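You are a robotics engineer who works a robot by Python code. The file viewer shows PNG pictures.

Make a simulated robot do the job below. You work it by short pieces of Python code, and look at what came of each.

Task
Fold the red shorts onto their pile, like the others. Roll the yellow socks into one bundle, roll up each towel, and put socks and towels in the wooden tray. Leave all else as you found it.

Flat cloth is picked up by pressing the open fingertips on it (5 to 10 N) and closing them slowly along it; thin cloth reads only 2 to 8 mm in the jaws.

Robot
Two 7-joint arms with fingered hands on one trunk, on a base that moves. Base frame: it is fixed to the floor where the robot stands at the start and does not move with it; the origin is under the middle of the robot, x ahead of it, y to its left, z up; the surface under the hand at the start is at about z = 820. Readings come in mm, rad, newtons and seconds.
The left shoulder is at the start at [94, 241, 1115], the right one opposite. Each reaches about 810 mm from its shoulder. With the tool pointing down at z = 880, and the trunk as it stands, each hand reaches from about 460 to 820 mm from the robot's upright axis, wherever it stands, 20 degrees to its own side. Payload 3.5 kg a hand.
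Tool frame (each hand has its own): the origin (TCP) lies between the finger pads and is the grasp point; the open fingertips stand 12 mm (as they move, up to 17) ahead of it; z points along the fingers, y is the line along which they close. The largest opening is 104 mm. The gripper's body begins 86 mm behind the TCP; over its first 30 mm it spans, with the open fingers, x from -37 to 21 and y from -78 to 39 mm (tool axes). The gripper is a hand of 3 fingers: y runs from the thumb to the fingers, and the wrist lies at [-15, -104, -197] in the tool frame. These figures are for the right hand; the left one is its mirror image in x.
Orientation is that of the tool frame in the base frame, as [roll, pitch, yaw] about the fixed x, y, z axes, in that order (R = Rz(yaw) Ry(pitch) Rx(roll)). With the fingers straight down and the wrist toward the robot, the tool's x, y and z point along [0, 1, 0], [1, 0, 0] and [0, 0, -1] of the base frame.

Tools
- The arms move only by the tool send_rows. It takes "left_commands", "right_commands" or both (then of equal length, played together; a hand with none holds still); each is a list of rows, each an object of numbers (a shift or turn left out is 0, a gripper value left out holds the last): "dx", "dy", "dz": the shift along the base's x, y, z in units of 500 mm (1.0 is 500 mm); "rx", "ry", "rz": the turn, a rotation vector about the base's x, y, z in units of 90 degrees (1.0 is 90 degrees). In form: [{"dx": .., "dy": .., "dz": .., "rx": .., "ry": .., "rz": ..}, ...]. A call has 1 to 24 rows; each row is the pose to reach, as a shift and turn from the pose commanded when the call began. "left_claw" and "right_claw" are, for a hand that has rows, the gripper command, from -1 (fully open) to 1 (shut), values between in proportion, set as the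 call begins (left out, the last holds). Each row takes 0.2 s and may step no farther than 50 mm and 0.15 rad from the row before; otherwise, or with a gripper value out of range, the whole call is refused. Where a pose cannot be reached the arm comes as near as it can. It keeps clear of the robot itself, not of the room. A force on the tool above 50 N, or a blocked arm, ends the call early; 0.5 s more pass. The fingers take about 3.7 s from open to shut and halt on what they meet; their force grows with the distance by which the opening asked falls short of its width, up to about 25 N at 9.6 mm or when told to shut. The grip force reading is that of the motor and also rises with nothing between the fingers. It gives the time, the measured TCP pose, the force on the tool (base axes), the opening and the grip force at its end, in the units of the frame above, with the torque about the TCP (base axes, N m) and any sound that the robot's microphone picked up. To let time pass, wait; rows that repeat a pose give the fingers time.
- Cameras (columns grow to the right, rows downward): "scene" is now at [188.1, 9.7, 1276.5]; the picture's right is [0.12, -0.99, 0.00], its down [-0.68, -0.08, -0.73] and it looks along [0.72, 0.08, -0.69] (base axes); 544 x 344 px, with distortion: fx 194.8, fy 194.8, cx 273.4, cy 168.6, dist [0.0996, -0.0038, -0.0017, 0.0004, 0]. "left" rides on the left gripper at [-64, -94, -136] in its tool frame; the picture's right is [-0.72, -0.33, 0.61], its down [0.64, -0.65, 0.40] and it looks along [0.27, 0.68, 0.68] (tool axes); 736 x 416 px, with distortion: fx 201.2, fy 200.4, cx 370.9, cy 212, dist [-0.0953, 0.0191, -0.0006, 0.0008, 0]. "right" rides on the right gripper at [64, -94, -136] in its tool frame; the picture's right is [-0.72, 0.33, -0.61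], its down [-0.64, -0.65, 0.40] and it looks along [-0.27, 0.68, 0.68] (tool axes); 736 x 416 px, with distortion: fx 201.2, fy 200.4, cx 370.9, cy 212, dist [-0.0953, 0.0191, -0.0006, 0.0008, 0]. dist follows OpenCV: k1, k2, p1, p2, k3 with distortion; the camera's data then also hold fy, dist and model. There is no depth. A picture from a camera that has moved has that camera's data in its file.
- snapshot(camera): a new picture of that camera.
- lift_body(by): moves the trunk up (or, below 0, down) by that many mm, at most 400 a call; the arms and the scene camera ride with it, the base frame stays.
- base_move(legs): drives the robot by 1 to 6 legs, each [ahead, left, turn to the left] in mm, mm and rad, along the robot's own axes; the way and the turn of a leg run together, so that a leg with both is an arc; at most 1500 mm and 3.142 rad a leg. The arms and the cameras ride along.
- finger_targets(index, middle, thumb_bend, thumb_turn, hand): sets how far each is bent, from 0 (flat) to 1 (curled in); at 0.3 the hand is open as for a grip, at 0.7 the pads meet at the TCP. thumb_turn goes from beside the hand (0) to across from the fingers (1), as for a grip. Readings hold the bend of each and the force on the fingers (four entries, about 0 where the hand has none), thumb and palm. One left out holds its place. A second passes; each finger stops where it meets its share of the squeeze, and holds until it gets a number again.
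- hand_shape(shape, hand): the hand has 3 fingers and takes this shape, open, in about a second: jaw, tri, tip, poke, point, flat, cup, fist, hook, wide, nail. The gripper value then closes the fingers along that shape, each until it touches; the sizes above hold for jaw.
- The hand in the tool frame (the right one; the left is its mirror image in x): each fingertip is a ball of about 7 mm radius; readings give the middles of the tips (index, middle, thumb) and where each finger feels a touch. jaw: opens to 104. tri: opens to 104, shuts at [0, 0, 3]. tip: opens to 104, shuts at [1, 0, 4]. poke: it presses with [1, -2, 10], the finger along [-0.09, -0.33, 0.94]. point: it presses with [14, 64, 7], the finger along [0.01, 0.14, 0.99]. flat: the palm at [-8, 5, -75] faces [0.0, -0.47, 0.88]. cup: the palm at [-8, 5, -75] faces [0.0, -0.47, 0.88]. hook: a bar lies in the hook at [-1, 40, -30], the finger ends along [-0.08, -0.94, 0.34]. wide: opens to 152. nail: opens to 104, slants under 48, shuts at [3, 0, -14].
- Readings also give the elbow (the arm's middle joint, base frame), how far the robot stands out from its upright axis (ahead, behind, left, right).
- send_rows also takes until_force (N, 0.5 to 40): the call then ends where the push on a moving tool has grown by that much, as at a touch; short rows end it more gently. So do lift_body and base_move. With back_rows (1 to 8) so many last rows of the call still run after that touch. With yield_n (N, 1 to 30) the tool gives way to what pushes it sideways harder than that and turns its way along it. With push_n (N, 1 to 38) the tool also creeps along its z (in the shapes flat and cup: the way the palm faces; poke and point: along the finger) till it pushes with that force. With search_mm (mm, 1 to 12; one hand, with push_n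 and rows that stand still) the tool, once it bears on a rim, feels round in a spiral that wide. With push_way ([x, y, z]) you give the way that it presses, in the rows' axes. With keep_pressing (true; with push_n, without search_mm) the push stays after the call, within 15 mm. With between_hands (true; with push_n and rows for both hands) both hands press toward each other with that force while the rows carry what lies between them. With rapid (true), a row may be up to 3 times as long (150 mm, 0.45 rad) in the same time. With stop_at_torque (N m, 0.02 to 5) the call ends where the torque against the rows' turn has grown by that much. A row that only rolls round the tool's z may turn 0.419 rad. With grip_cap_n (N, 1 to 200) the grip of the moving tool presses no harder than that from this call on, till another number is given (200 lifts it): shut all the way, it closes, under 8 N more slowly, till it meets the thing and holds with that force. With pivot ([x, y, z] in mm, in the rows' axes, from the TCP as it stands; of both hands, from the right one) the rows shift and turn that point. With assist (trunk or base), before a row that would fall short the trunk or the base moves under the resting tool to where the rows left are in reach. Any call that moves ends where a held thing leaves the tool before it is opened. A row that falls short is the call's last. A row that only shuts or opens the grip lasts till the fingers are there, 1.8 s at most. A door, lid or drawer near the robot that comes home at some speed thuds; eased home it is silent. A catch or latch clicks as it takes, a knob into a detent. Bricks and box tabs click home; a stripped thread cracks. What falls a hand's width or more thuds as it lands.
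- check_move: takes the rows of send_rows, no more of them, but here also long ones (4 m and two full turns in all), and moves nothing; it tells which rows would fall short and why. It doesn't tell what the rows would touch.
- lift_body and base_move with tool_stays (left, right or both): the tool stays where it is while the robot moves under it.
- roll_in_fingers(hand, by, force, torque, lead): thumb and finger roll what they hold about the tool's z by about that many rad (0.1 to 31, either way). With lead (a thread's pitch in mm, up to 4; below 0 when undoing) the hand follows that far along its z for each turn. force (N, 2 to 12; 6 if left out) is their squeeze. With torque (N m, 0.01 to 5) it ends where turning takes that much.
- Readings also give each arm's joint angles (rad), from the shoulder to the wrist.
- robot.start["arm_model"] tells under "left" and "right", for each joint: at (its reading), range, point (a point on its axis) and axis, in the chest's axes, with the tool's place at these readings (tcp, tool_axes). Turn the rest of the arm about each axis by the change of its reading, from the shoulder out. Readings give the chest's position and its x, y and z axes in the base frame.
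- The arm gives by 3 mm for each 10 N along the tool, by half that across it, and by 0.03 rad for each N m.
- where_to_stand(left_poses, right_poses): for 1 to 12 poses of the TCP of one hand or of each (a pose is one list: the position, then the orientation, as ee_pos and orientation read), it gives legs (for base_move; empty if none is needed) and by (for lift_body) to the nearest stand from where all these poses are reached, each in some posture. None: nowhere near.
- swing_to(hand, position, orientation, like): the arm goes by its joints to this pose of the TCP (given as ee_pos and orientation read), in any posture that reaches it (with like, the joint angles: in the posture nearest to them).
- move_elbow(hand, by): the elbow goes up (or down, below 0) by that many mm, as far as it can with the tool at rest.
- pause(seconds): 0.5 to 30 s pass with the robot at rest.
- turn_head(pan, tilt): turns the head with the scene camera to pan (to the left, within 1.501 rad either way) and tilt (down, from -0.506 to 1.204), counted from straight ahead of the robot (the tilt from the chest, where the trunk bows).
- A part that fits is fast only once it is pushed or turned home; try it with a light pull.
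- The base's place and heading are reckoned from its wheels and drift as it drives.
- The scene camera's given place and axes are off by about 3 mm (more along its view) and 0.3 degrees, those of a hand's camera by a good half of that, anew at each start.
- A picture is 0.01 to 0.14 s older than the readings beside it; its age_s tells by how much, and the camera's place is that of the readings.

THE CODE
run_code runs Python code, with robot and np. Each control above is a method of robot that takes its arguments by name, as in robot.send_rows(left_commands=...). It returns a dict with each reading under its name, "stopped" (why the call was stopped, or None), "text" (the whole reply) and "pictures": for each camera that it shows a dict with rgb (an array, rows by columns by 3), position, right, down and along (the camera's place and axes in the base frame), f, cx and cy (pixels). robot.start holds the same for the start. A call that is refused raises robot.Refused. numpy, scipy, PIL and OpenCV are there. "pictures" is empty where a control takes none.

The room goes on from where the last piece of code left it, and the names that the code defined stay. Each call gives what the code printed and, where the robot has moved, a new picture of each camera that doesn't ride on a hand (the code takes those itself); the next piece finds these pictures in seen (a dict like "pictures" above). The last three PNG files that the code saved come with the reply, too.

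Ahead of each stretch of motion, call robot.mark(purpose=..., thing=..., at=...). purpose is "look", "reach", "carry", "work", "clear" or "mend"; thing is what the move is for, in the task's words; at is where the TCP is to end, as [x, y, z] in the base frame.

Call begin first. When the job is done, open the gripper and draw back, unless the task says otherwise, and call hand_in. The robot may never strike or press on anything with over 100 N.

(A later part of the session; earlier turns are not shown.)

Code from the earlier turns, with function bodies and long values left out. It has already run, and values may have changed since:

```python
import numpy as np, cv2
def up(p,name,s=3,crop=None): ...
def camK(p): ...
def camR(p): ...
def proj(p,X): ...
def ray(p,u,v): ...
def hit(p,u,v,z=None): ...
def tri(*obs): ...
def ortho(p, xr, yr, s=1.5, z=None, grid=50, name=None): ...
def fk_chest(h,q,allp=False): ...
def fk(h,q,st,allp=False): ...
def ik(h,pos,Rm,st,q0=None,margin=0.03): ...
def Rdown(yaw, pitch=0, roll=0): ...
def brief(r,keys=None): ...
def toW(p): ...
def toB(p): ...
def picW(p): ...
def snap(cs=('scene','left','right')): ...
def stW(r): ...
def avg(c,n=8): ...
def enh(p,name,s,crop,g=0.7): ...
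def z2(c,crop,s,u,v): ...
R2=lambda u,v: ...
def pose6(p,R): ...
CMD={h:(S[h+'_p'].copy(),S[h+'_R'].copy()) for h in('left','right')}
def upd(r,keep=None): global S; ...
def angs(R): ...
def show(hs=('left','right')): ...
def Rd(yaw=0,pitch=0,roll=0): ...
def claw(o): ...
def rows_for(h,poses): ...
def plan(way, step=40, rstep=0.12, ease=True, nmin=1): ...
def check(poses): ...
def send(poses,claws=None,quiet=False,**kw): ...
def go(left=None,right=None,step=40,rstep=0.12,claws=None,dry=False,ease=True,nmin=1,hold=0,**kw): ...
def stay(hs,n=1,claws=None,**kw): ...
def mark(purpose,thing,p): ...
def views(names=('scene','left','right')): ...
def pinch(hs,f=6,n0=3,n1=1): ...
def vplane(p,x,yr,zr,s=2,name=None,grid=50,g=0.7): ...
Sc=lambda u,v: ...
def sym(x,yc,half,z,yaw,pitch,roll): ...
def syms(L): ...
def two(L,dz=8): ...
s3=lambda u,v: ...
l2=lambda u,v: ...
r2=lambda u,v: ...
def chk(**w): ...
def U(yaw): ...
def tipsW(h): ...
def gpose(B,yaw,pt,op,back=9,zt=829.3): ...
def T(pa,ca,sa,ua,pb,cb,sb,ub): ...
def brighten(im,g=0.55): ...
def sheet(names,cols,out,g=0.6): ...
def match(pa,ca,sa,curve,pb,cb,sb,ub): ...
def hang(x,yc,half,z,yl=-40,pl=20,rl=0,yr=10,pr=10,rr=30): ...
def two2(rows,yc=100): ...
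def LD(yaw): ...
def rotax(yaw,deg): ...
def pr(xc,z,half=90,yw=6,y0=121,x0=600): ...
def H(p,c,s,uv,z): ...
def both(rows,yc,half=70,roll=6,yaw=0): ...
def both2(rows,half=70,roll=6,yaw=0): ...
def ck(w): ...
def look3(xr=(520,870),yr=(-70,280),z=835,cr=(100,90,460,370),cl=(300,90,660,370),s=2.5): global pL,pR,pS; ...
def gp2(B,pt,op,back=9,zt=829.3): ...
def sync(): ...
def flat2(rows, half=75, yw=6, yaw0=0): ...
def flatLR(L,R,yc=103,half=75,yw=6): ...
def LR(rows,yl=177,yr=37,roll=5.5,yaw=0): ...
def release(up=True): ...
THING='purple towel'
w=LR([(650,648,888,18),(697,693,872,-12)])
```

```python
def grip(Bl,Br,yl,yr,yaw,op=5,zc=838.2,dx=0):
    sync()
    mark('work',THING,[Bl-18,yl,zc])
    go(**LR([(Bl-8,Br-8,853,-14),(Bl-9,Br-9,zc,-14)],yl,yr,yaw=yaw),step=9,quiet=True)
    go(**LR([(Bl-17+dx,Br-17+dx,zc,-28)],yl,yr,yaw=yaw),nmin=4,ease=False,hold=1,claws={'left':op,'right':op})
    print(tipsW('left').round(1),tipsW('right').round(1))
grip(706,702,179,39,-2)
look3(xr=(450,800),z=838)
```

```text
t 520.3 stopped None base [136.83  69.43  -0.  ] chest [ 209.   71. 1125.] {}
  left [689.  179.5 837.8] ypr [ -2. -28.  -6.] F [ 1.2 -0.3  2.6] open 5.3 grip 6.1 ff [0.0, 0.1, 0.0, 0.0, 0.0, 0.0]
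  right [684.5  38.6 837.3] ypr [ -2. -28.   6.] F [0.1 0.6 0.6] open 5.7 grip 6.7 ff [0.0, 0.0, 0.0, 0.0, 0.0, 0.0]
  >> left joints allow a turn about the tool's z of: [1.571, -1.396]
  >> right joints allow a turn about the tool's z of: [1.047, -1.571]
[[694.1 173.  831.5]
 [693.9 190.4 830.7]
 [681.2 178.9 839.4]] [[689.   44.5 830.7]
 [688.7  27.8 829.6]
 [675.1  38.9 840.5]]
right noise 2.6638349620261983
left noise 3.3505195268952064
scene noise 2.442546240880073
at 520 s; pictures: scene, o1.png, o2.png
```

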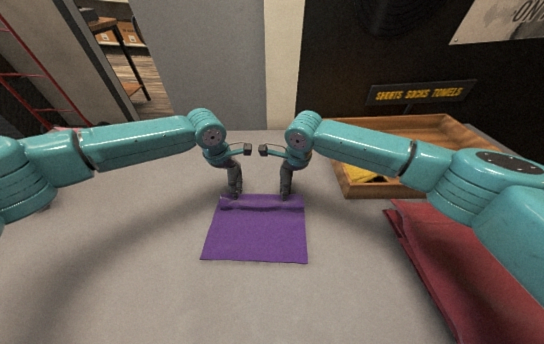

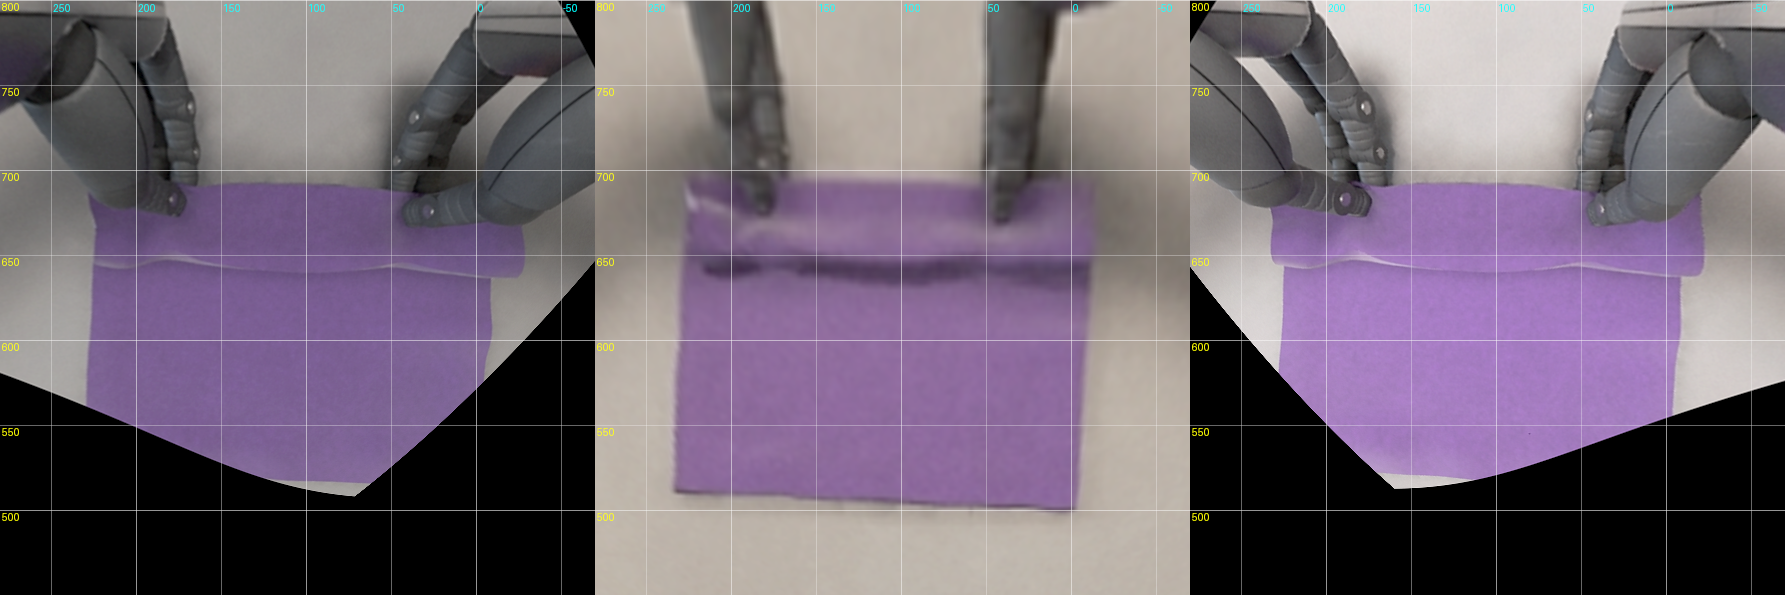

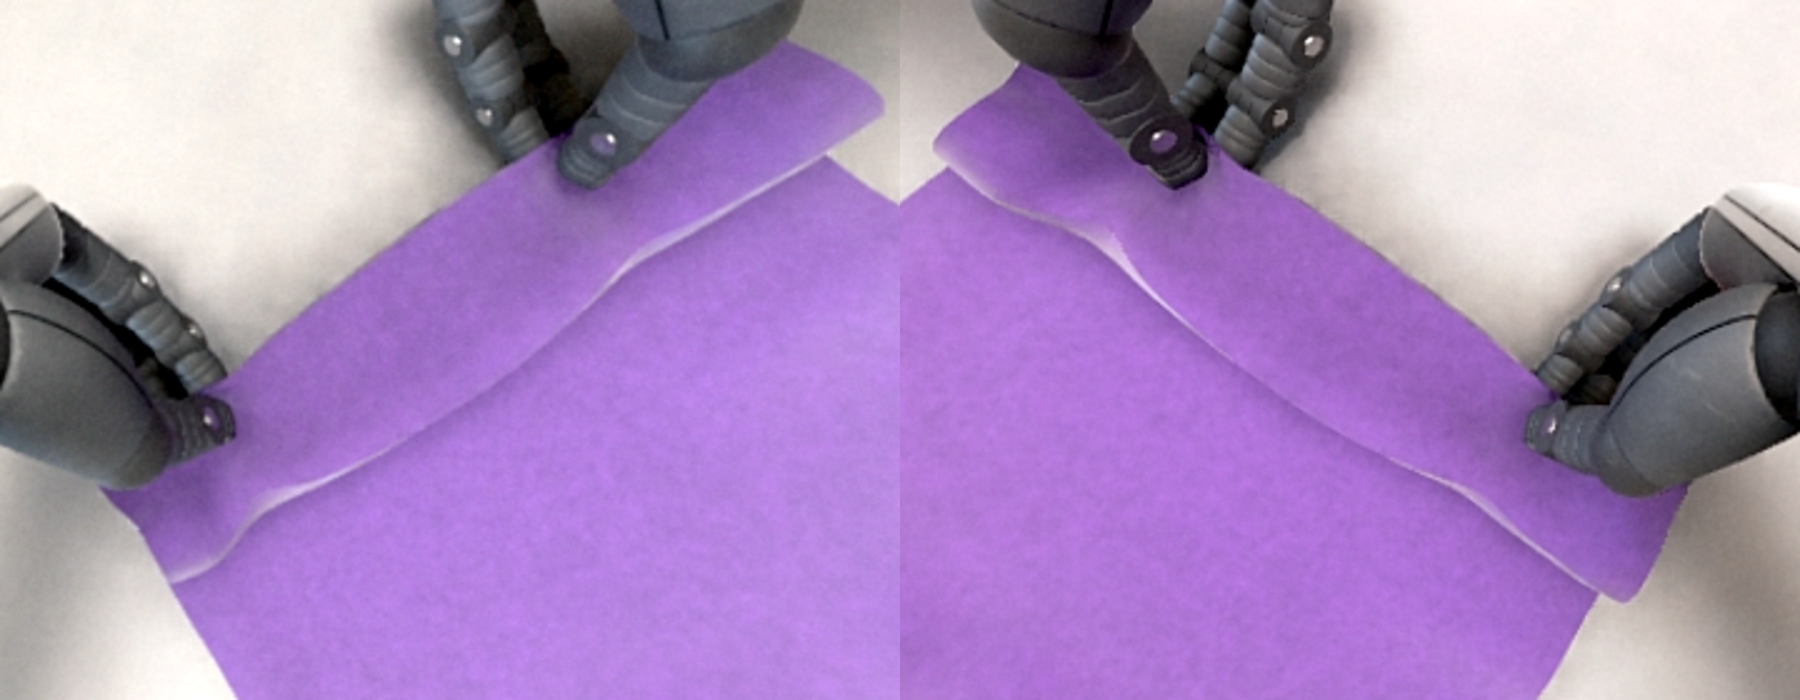

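```python
def arc(xfar,back,yl,yr,yaw,dlr=0,ztop=878,zend=851.5):
    sync()
    xl,xr=CMD['left'][0][0],CMD['right'][0][0]; xm=(xl+xr)/2; d0=(xl-xr)/2; d1=dlr/2
    rows=[(xm+4+d0,xm+4-d0,857,-18),((xm+xfar)/2+4+d1,(xm+xfar)/2+4-d1,ztop,5),(xfar+d1,xfar-d1,ztop-1,28),(xfar-0.4*back+d1,xfar-0.4*back-d1,ztop-1,38),(xfar-0.78*back+d1,xfar-0.78*back-d1,(ztop+zend)/2,43),(xfar-back+d1,xfar-back-d1,zend,45)]
    w=LR(rows,yl,yr,yaw=yaw); t=ck(w)
    if 'short' in t: print(t); return
    mark('work',THING,w['left'][-1][0])
    go(**w,step=15,rstep=0.12)
arc(742,61,179,39,-2,dlr=6)
look3(xr=(450,800),z=838)
```

```text
t 523.6 stopped None base [136.83  69.43  -0.  ] chest [ 209.   71. 1124.] {}
  left [683.6 179.  852.4] ypr [-2. 45. -5.] F [ 0.3 -1.4 -0.6] open 2.6 grip 0.4 ff [0.0, 0.0, 0.0, 0.1, 0.0, 0.1]
  right [677.8  39.4 852.5] ypr [-2. 45.  6.] F [ 2.4 -0.3  2.9] open 2.2 grip 0.2 ff [0.0, 0.1, 0.0, 0.0, 0.1, 0.0]
  >> left joints allow a turn about the tool's z of: [5.76, -1.92]
  >> right joints allow a turn about the tool's z of: [1.571, -2.094]
right noise 8.84594590475195
left noise 1.7883167415691192
scene noise 2.446840800273598
at 524 s; pictures: scene, o1.png, o2.png
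```

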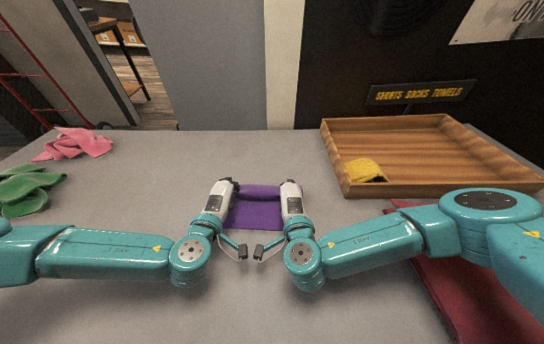

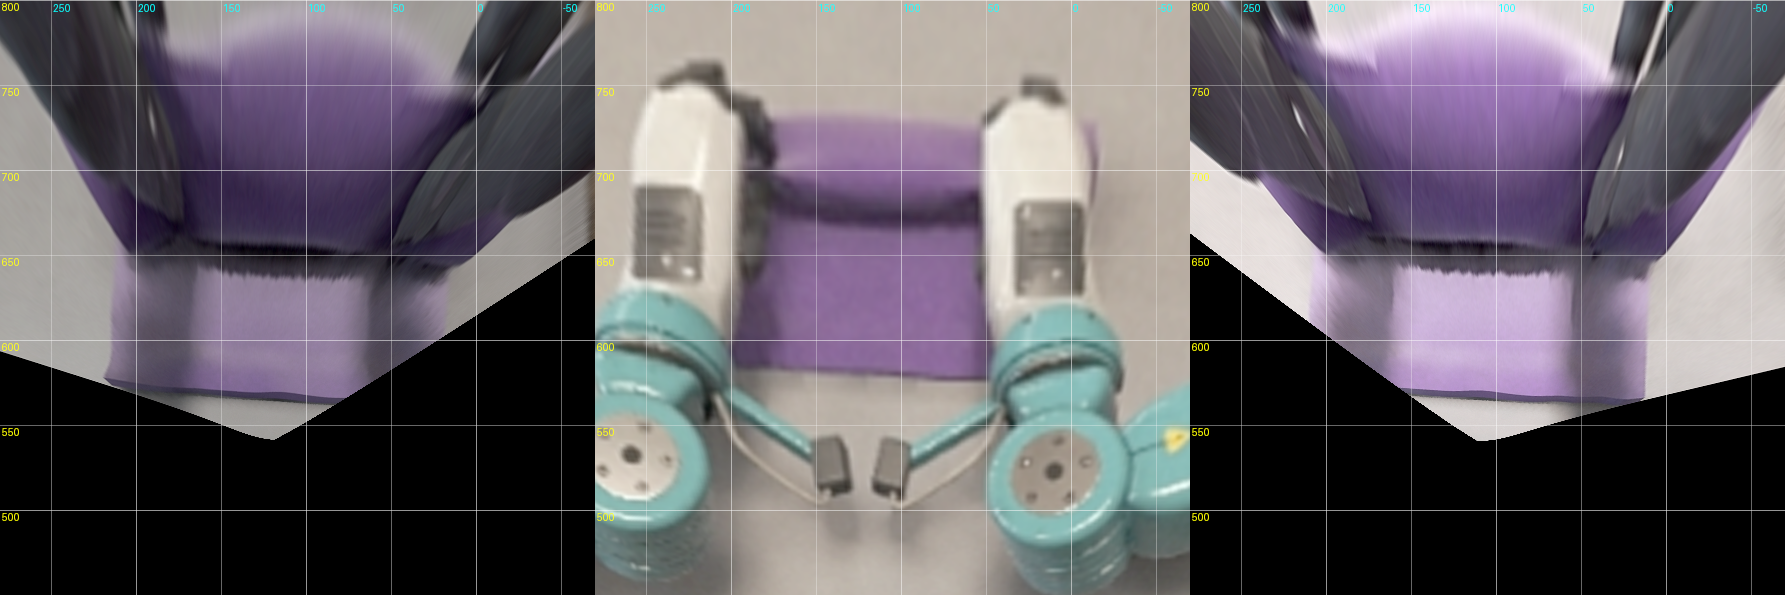

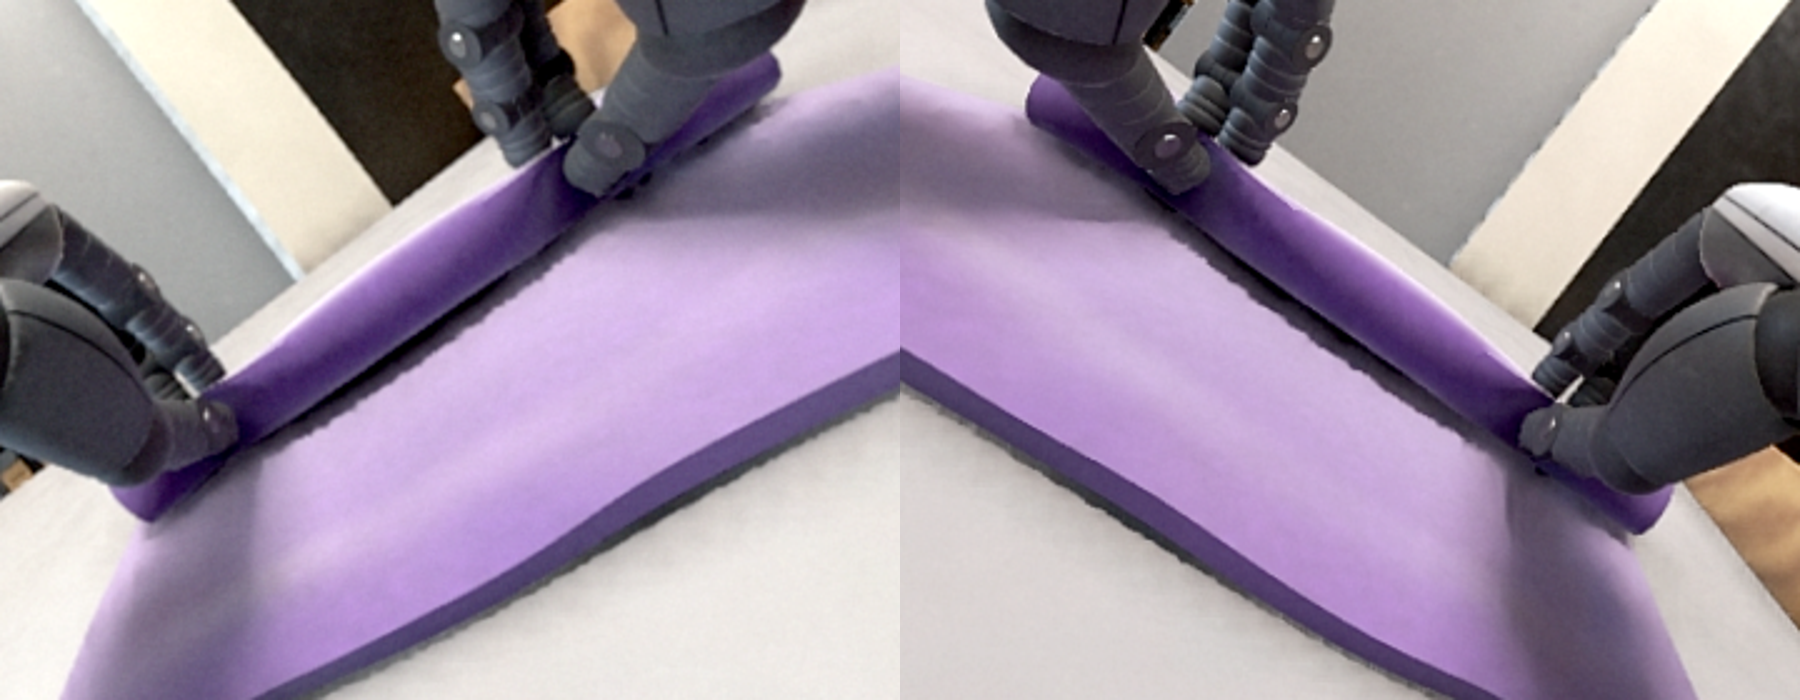

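```python
sync()
go(**LR([(671,666,852.5,45)],179,39,yaw=-2),step=12,quiet=True)
release()
w=LR([(660,656,892,18),(713,708,878,-12)],179,39,yaw=-2)
mark('reach',THING,w['left'][-1][0])
go(**w,step=22,rstep=0.14,claws={'left':28,'right':28})
look3(xr=(450,800),z=840)
```

```text
t 528.5 stopped None base [136.83  69.43  -0.  ] chest [ 209.   71. 1125.] {}
  left [712.9 179.  878.7] ypr [ -2. -12.  -6.] F [ 0.3 -0.1  0.8] open 25.7 grip 0.2 ff [0.1, 0.0, 0.1, 0.0, 0.0, 0.0]
  right [707.6  38.9 878.4] ypr [ -2. -12.   5.] F [-0.2 -0.2 -0.1] open 24.9 grip 0.1 ff [0.0, 0.0, 0.0, 0.0, 0.0, 0.1]
  >> left joints allow a turn about the tool's z of: [1.92, -1.745]
  >> right joints allow a turn about the tool's z of: [1.396, -1.92]
right noise 2.5750712008779266
left noise 1.9191674069816054
scene noise 2.441375968992248
at 528 s; pictures: scene, o1.png, o2.png
```

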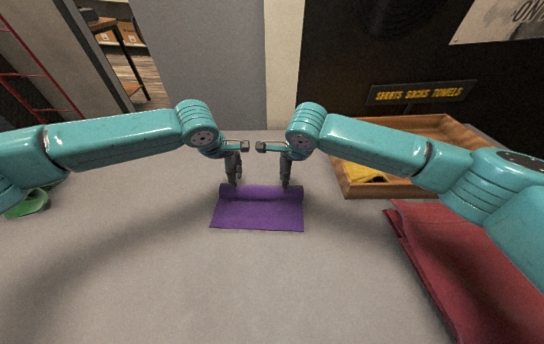

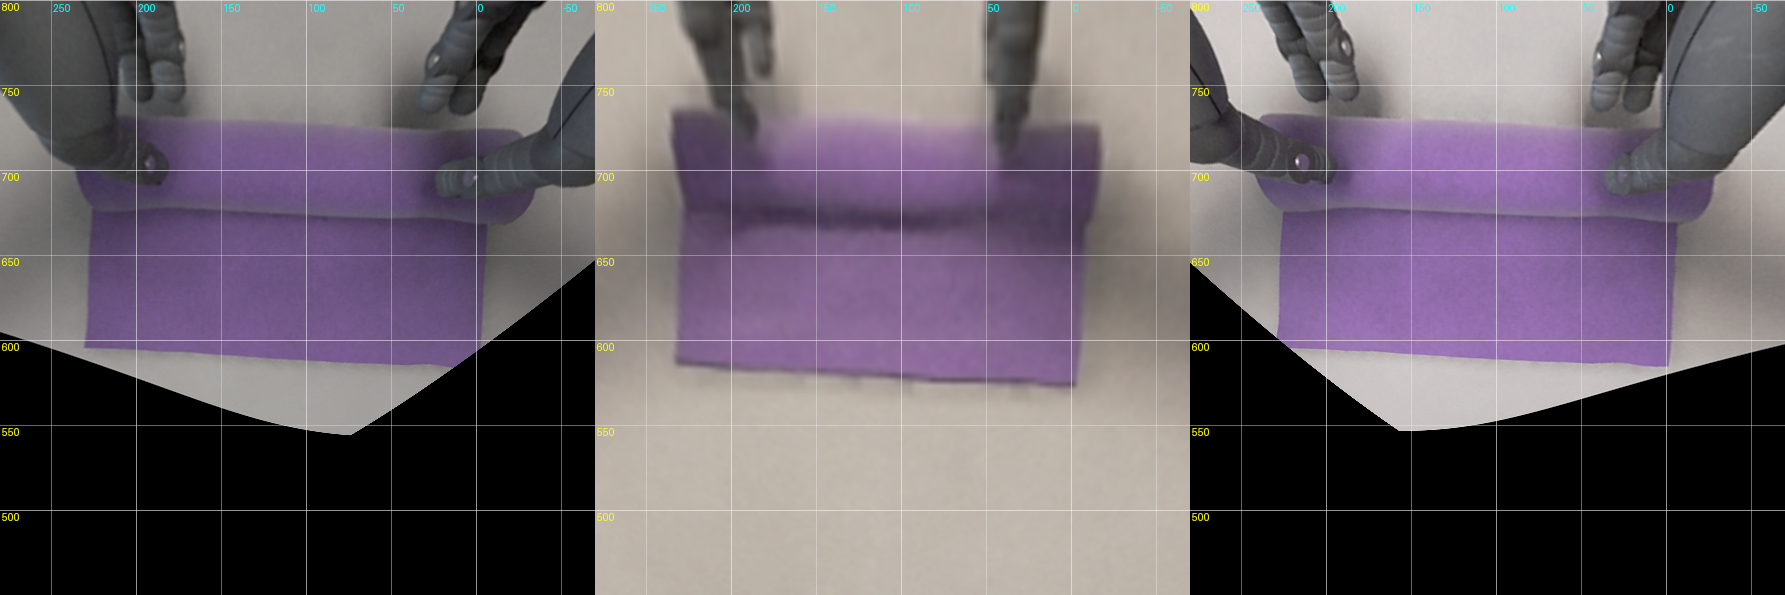

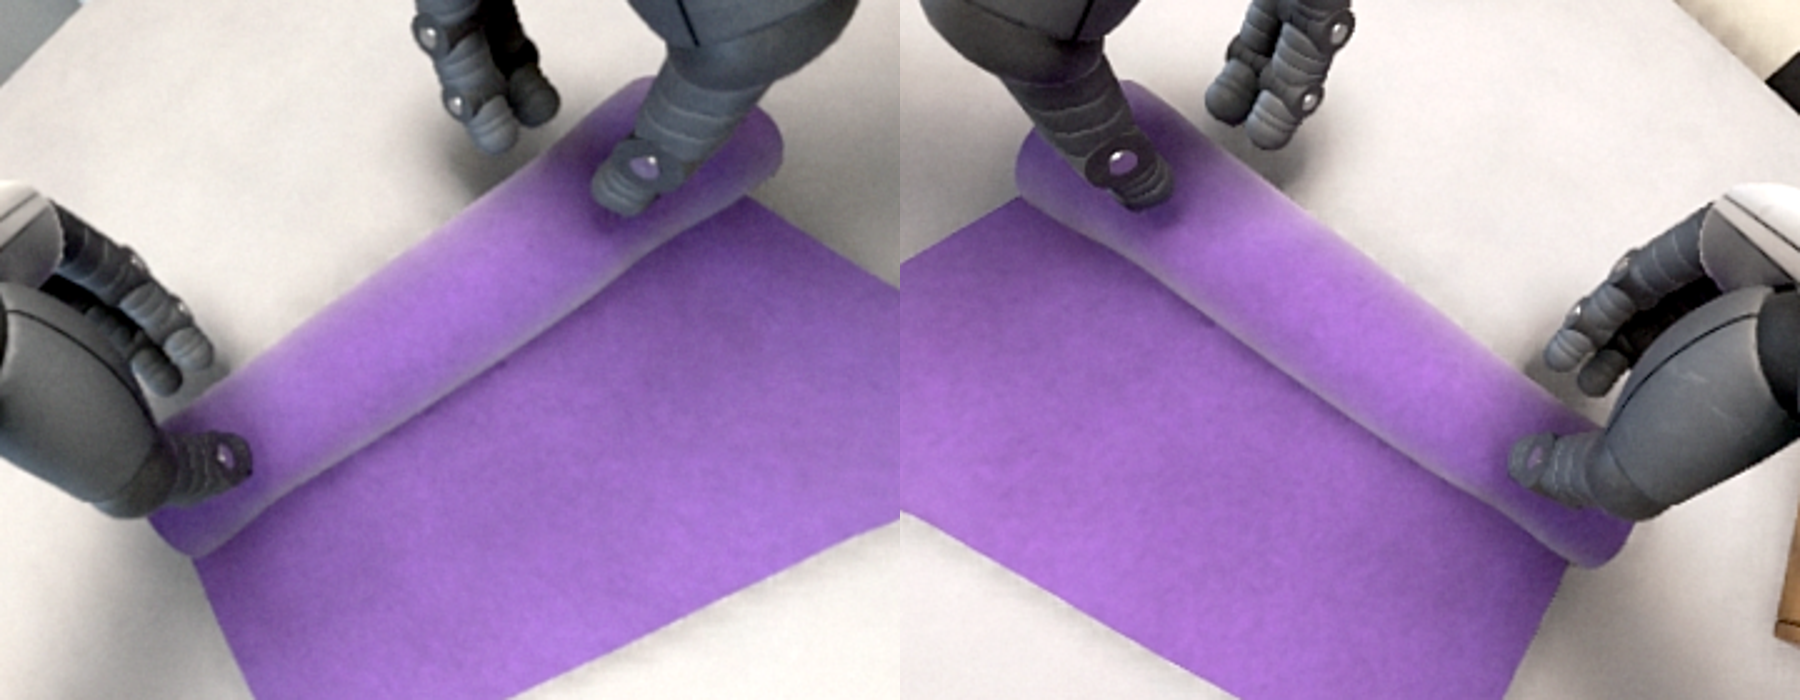

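```python
def grip2(Bl,Br,yl,yr,yaw,op=0):
    sync()
    mark('work',THING,[Bl-18,yl,839])
    go(**LR([(Bl-8,Br-8,858,-22),(Bl-10,Br-10,841.8,-24)],yl,yr,yaw=yaw),step=9,quiet=True)
    go(**LR([(Bl-18,Br-18,839.4,-39)],yl,yr,yaw=yaw),nmin=5,ease=False,hold=1,claws={'left':op,'right':op})
print(ck(LR([(712,706,839.4,-39)],179,39,yaw=-2)))
grip2(730,724,180,40,-2)
look3(xr=(450,800),z=840)
```

```text
every row is in reach
t 531.8 stopped None base [136.83  69.43  -0.  ] chest [ 209.   71. 1125.] {}
  left [711.6 179.2 839.7] ypr [ -2. -39.  -6.] F [ 1.1 -0.7  4.3] open 3.5 grip 25.1 ff [0.0, 0.0, 0.0, 0.1, 0.1, 0.1]
  right [706.2  39.6 839.6] ypr [ -2. -39.   6.] F [0.3 1.  0. ] open 0.2 grip 25.2 ff [0.0, 0.0, 0.0, 0.0, 0.0, 0.1]
  >> left joints allow a turn about the tool's z of: [0.873, -0.873]
  >> right joints allow a turn about the tool's z of: [0.524, -1.047]
right noise 12.844594829988852
left noise 5.786642323369565
scene noise 2.435911137710898
at 532 s; pictures: scene, o1.png, o2.png
```

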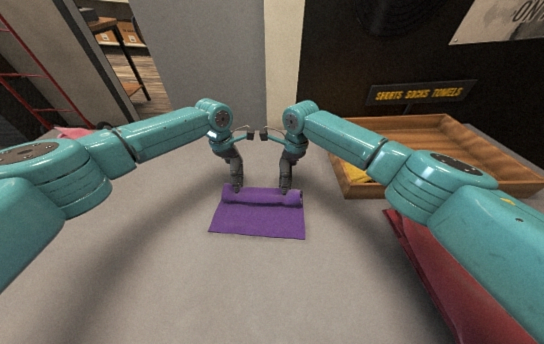

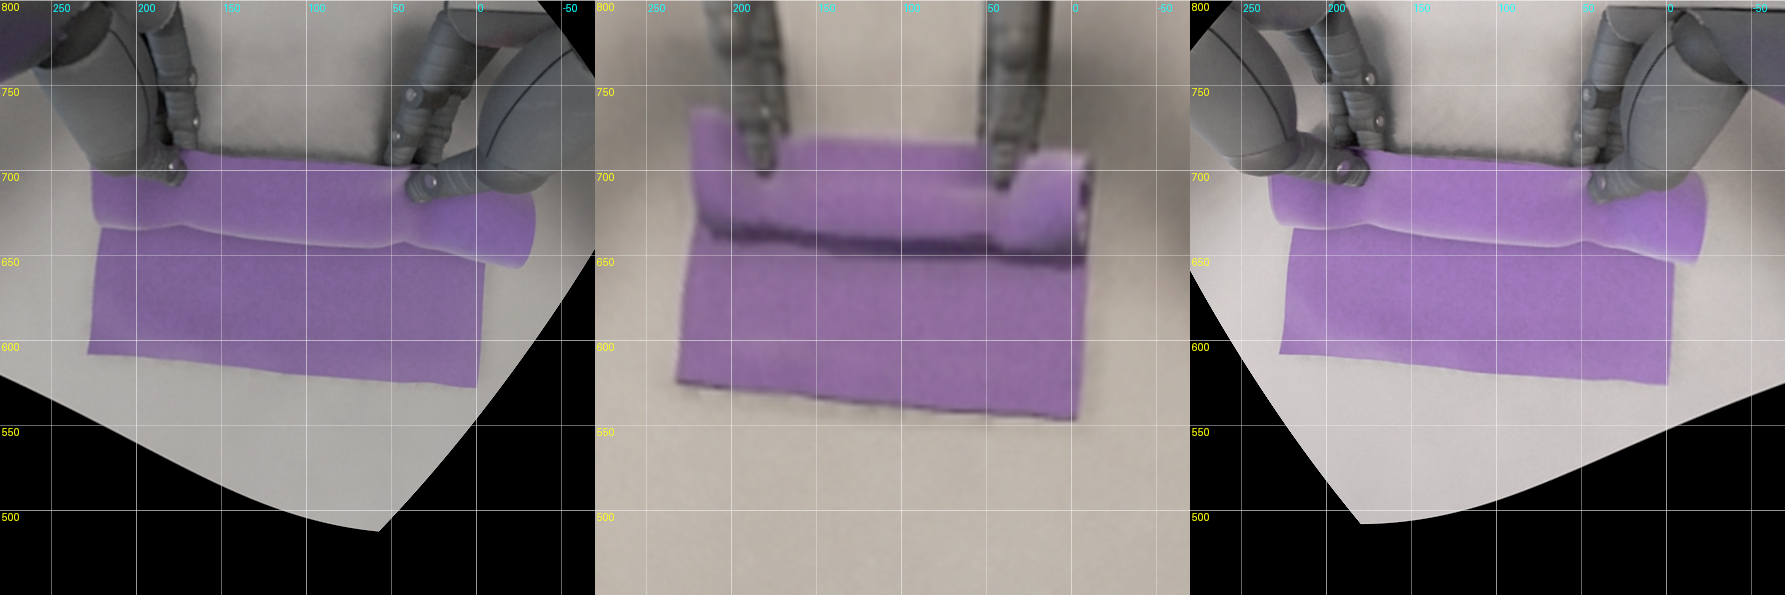

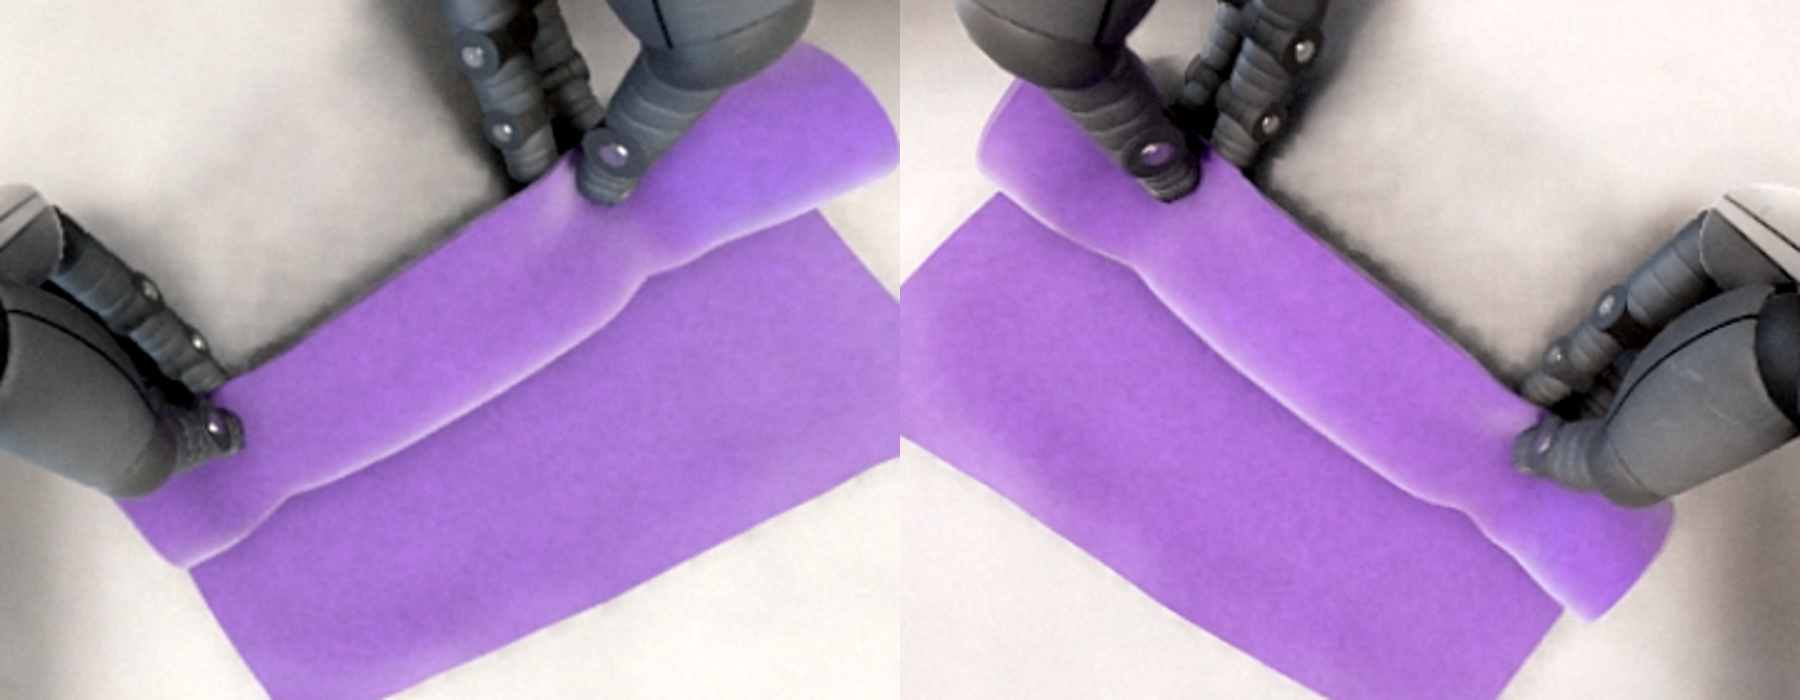

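```python
arc(742,70,180,40,-4,dlr=10,ztop=884,zend=853)
look3(xr=(450,800),z=840)
```

```text
t 536.3 stopped None base [136.83  69.43  -0.  ] chest [ 209.   71. 1124.] {}
  left [676.4 179.4 854.3] ypr [-4. 45. -5.] F [ 0.5 -4.7  0.8] open 0.0 grip 25.1 ff [0.1, 0.1, 0.1, 0.1, 0.0, 0.1]
  right [666.8  40.9 854.2] ypr [-4. 45.  6.] F [3.8 2.8 3.2] open 0.0 grip 25.6 ff [0.1, 0.0, 0.0, 0.0, 0.0, 0.0]
  >> left joints allow a turn about the tool's z of: [2.094, -1.92]
  >> right joints allow a turn about the tool's z of: [1.396, -2.094]
right noise 7.59469716764214
left noise 10.504978617962653
scene noise 2.4388074270405835
at 536 s; pictures: scene, o1.png, o2.png
```

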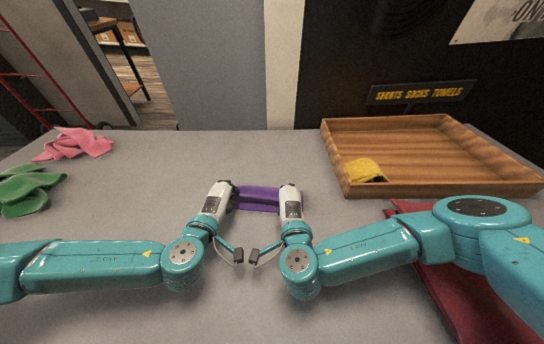

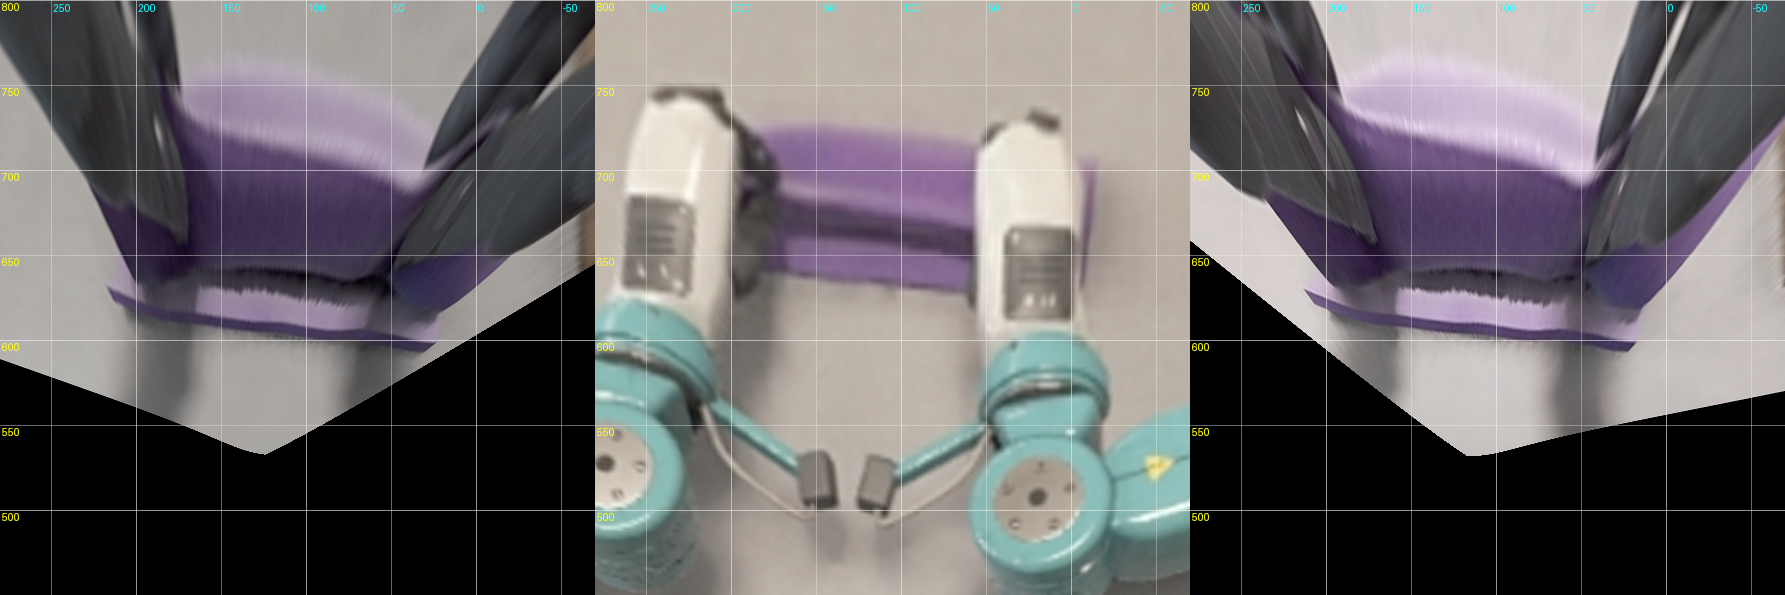

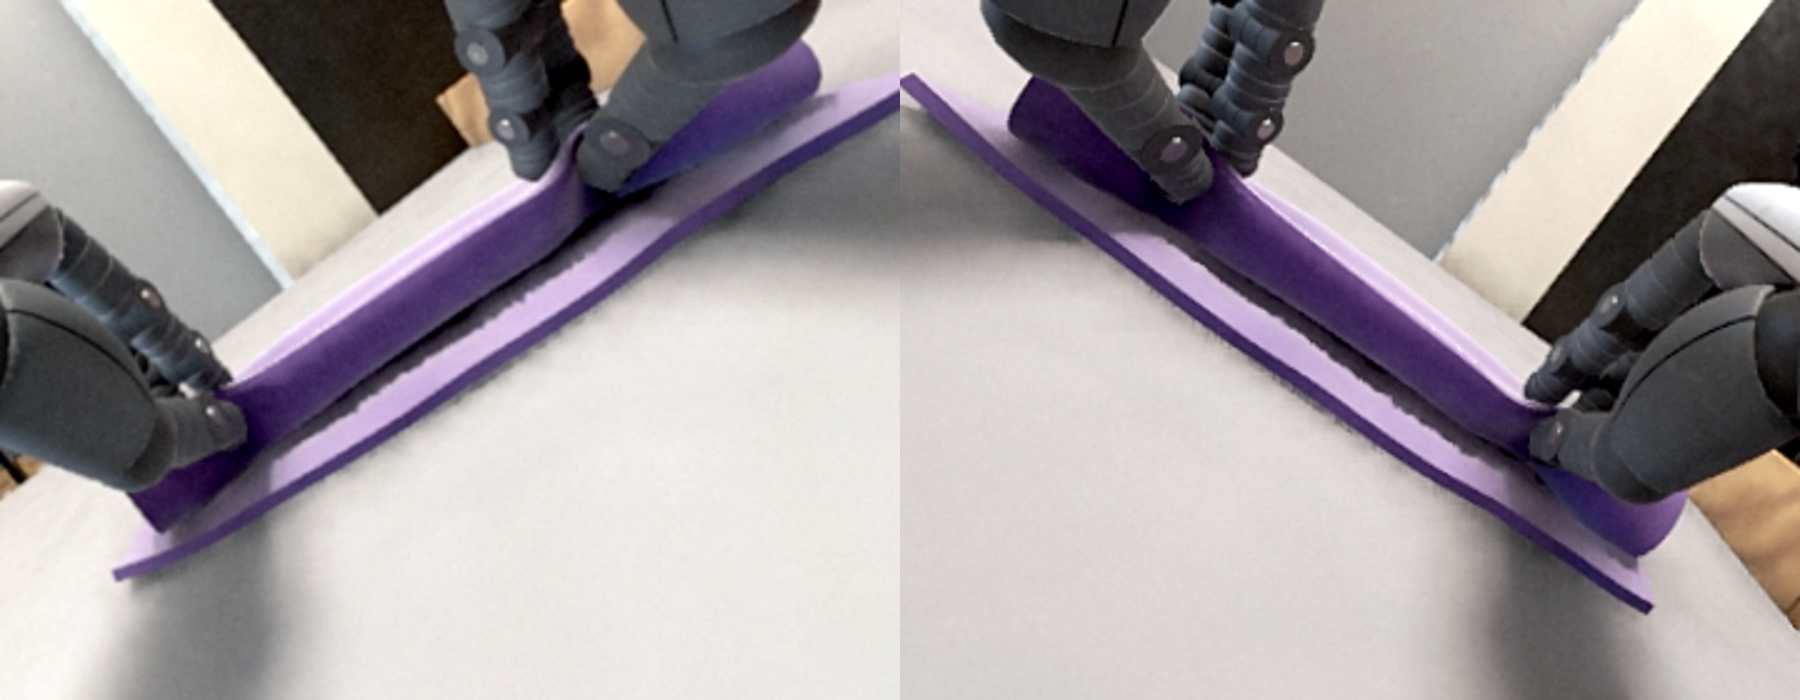

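```python
release()
w=LR([(660,652,895,18),(702,692,882,-18)],180,40,yaw=-4)
mark('reach',THING,w['left'][-1][0])
go(**w,step=22,rstep=0.14,claws={'left':56,'right':56})
look3(xr=(500,850),z=842)
```

```text
t 540.6 stopped None base [136.83  69.43  -0.  ] chest [ 209.   71. 1124.] {}
  left [702.8 180.9 880.3] ypr [ -4. -18.  -5.] F [0.4 0.2 2. ] open 54.6 grip 0.1 ff [0.1, 0.1, 0.0, 0.1, 0.1, 0.0]
  right [692.7  38.9 880.1] ypr [ -4. -18.   5.] F [-0.3 -0.1  0.3] open 54.3 grip 0.2 ff [0.0, 0.1, 0.1, 0.1, 0.0, 0.1]
  >> left joints allow a turn about the tool's z of: [1.745, -1.745]
  >> right joints allow a turn about the tool's z of: [1.396, -1.92]
right noise 5.378247587444259
left noise 2.54552501393534
scene noise 2.44124772001824
at 541 s; pictures: scene, o1.png, o2.png
```

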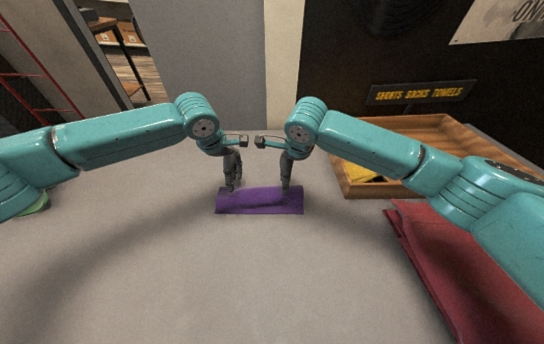

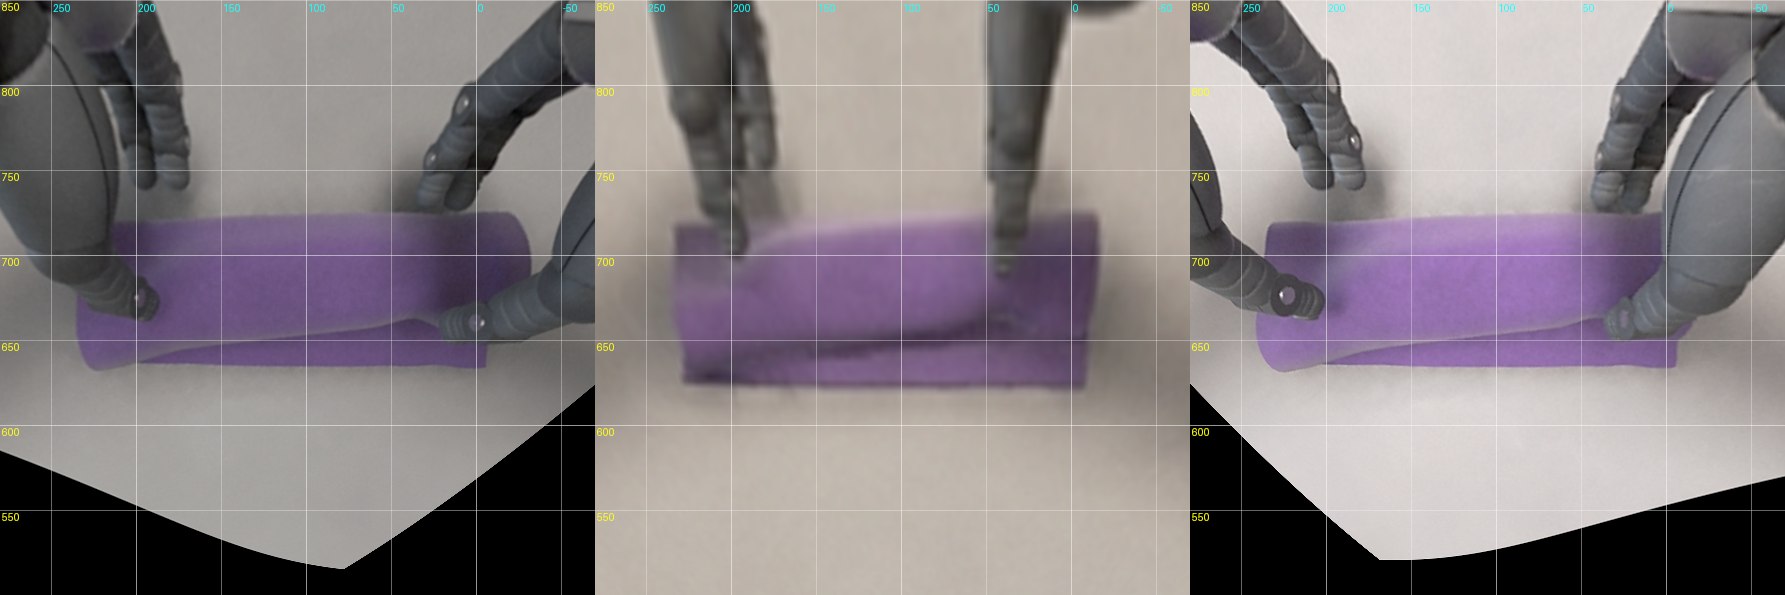

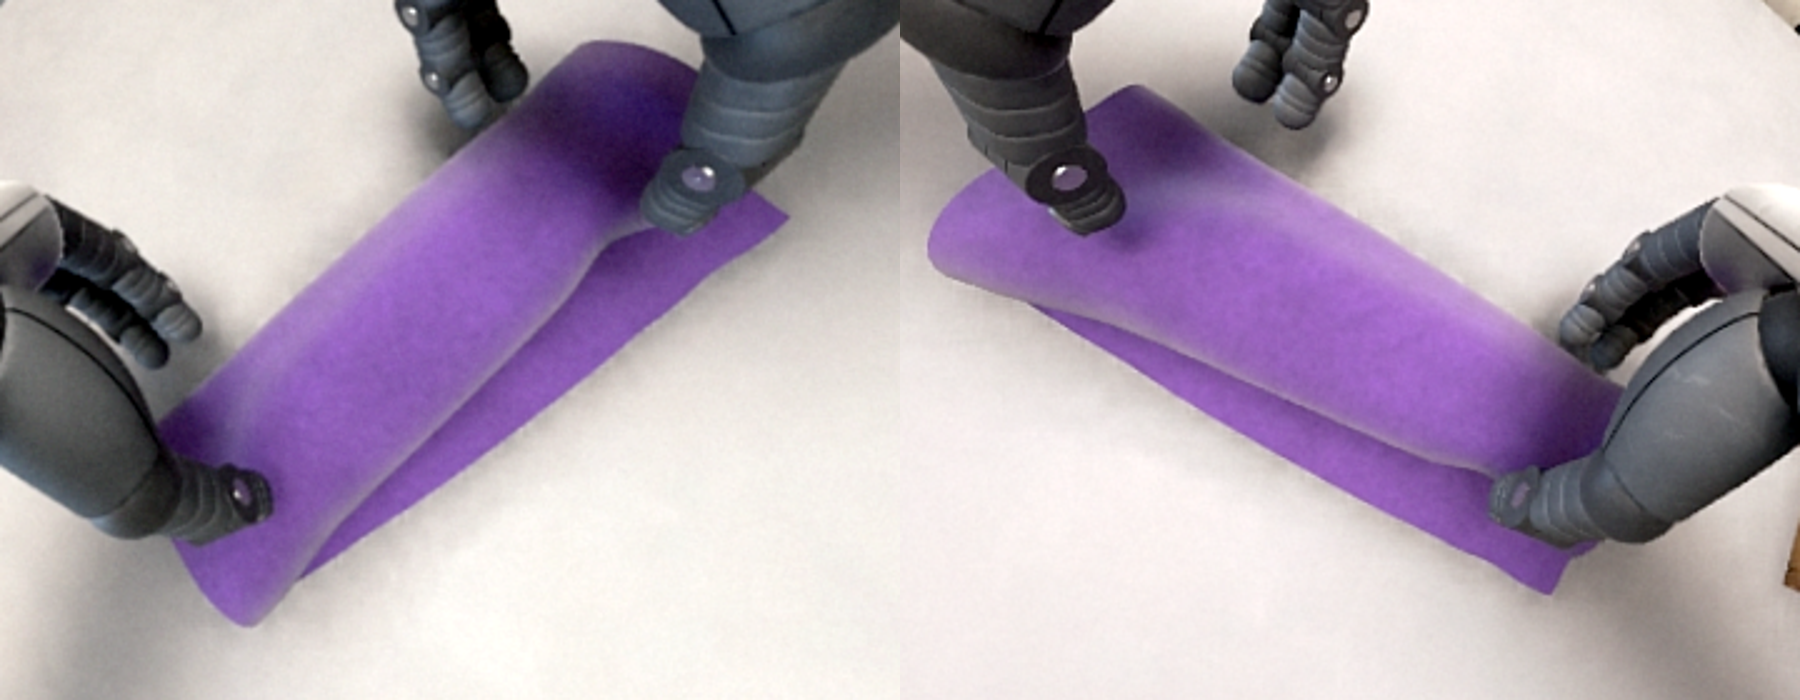

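```python
sync()
wl=[(np.array([672,178,868.]),Rd(2,-10,-5.5)),(np.array([671,178,841.5]),Rd(4,-9,-5.5))]
wr=[(np.array([695,38,868.]),Rd(2,-10,5.5)),(np.array([695,38,839.5]),Rd(4,-9,5.5))]
mark('reach',THING,wl[-1][0])
go(left=wl,right=wr,step=12,claws={'left':60,'right':60})
print(tipsW('left').round(1),tipsW('right').round(1))
mark('carry',THING,[930,-370,855])
go(left=[(np.array([671,178,840.]),Rd(4,-11,-5.5))],right=[(np.array([693,38,838.]),Rd(4,-11,5.5))],nmin=6,ease=False,hold=1,claws={'left':15,'right':15})
look3(xr=(500,850),z=842)
```

```text
t 542.5 stopped None base [136.83  69.43  -0.  ] chest [ 209.   71. 1124.] {}
  left [671.6 176.9 843. ] ypr [ 4. -8. -6.] F [ 0.3 -0.8  4.2] open 59.4 grip 0.0 ff [0.0, 0.0, 0.0, 0.0, 0.0, 0.1]
  right [694.4  38.  840.3] ypr [ 4. -9.  6.] F [0.3 0.2 1.3] open 59.2 grip 0.0 ff [0.1, 0.0, 0.0, 0.0, 0.0, 0.1]
  >> left joints allow a turn about the tool's z of: [2.618, -2.269]
  >> right joints allow a turn about the tool's z of: [1.745, -1.92]
[[708.1 173.  835.2]
 [705.7 190.  832.9]
 [633.5 173.4 845.5]] [[729.4  47.  831.6]
 [731.2  29.8 830.3]
 [656.6  36.2 842.9]]
t 544.5 stopped None base [136.83  69.43  -0.  ] chest [ 209.   71. 1125.] {}
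  left [671.8 176.7 842. ] ypr [  4. -10.  -6.] F [ 1.2 -1.4  5.8] open 15.2 grip 3.9 ff [0.0, 0.1, 0.0, 0.0, 0.0, 0.0]
  right [693.1  38.4 838.5] ypr [  4. -11.   6.] F [0.1 1.5 1.6] open 15.8 grip 7.5 ff [0.0, 0.1, 0.0, 0.0, 0.0, 0.0]
  >> left joints allow a turn about the tool's z of: [2.618, -2.094]
  >> right joints allow a turn about the tool's z of: [1.571, -1.92]
right noise 3.0522139771460424
left noise 2.176684869704571
scene noise 2.439950980392157
at 544 s; pictures: scene, o1.png, o2.png
```

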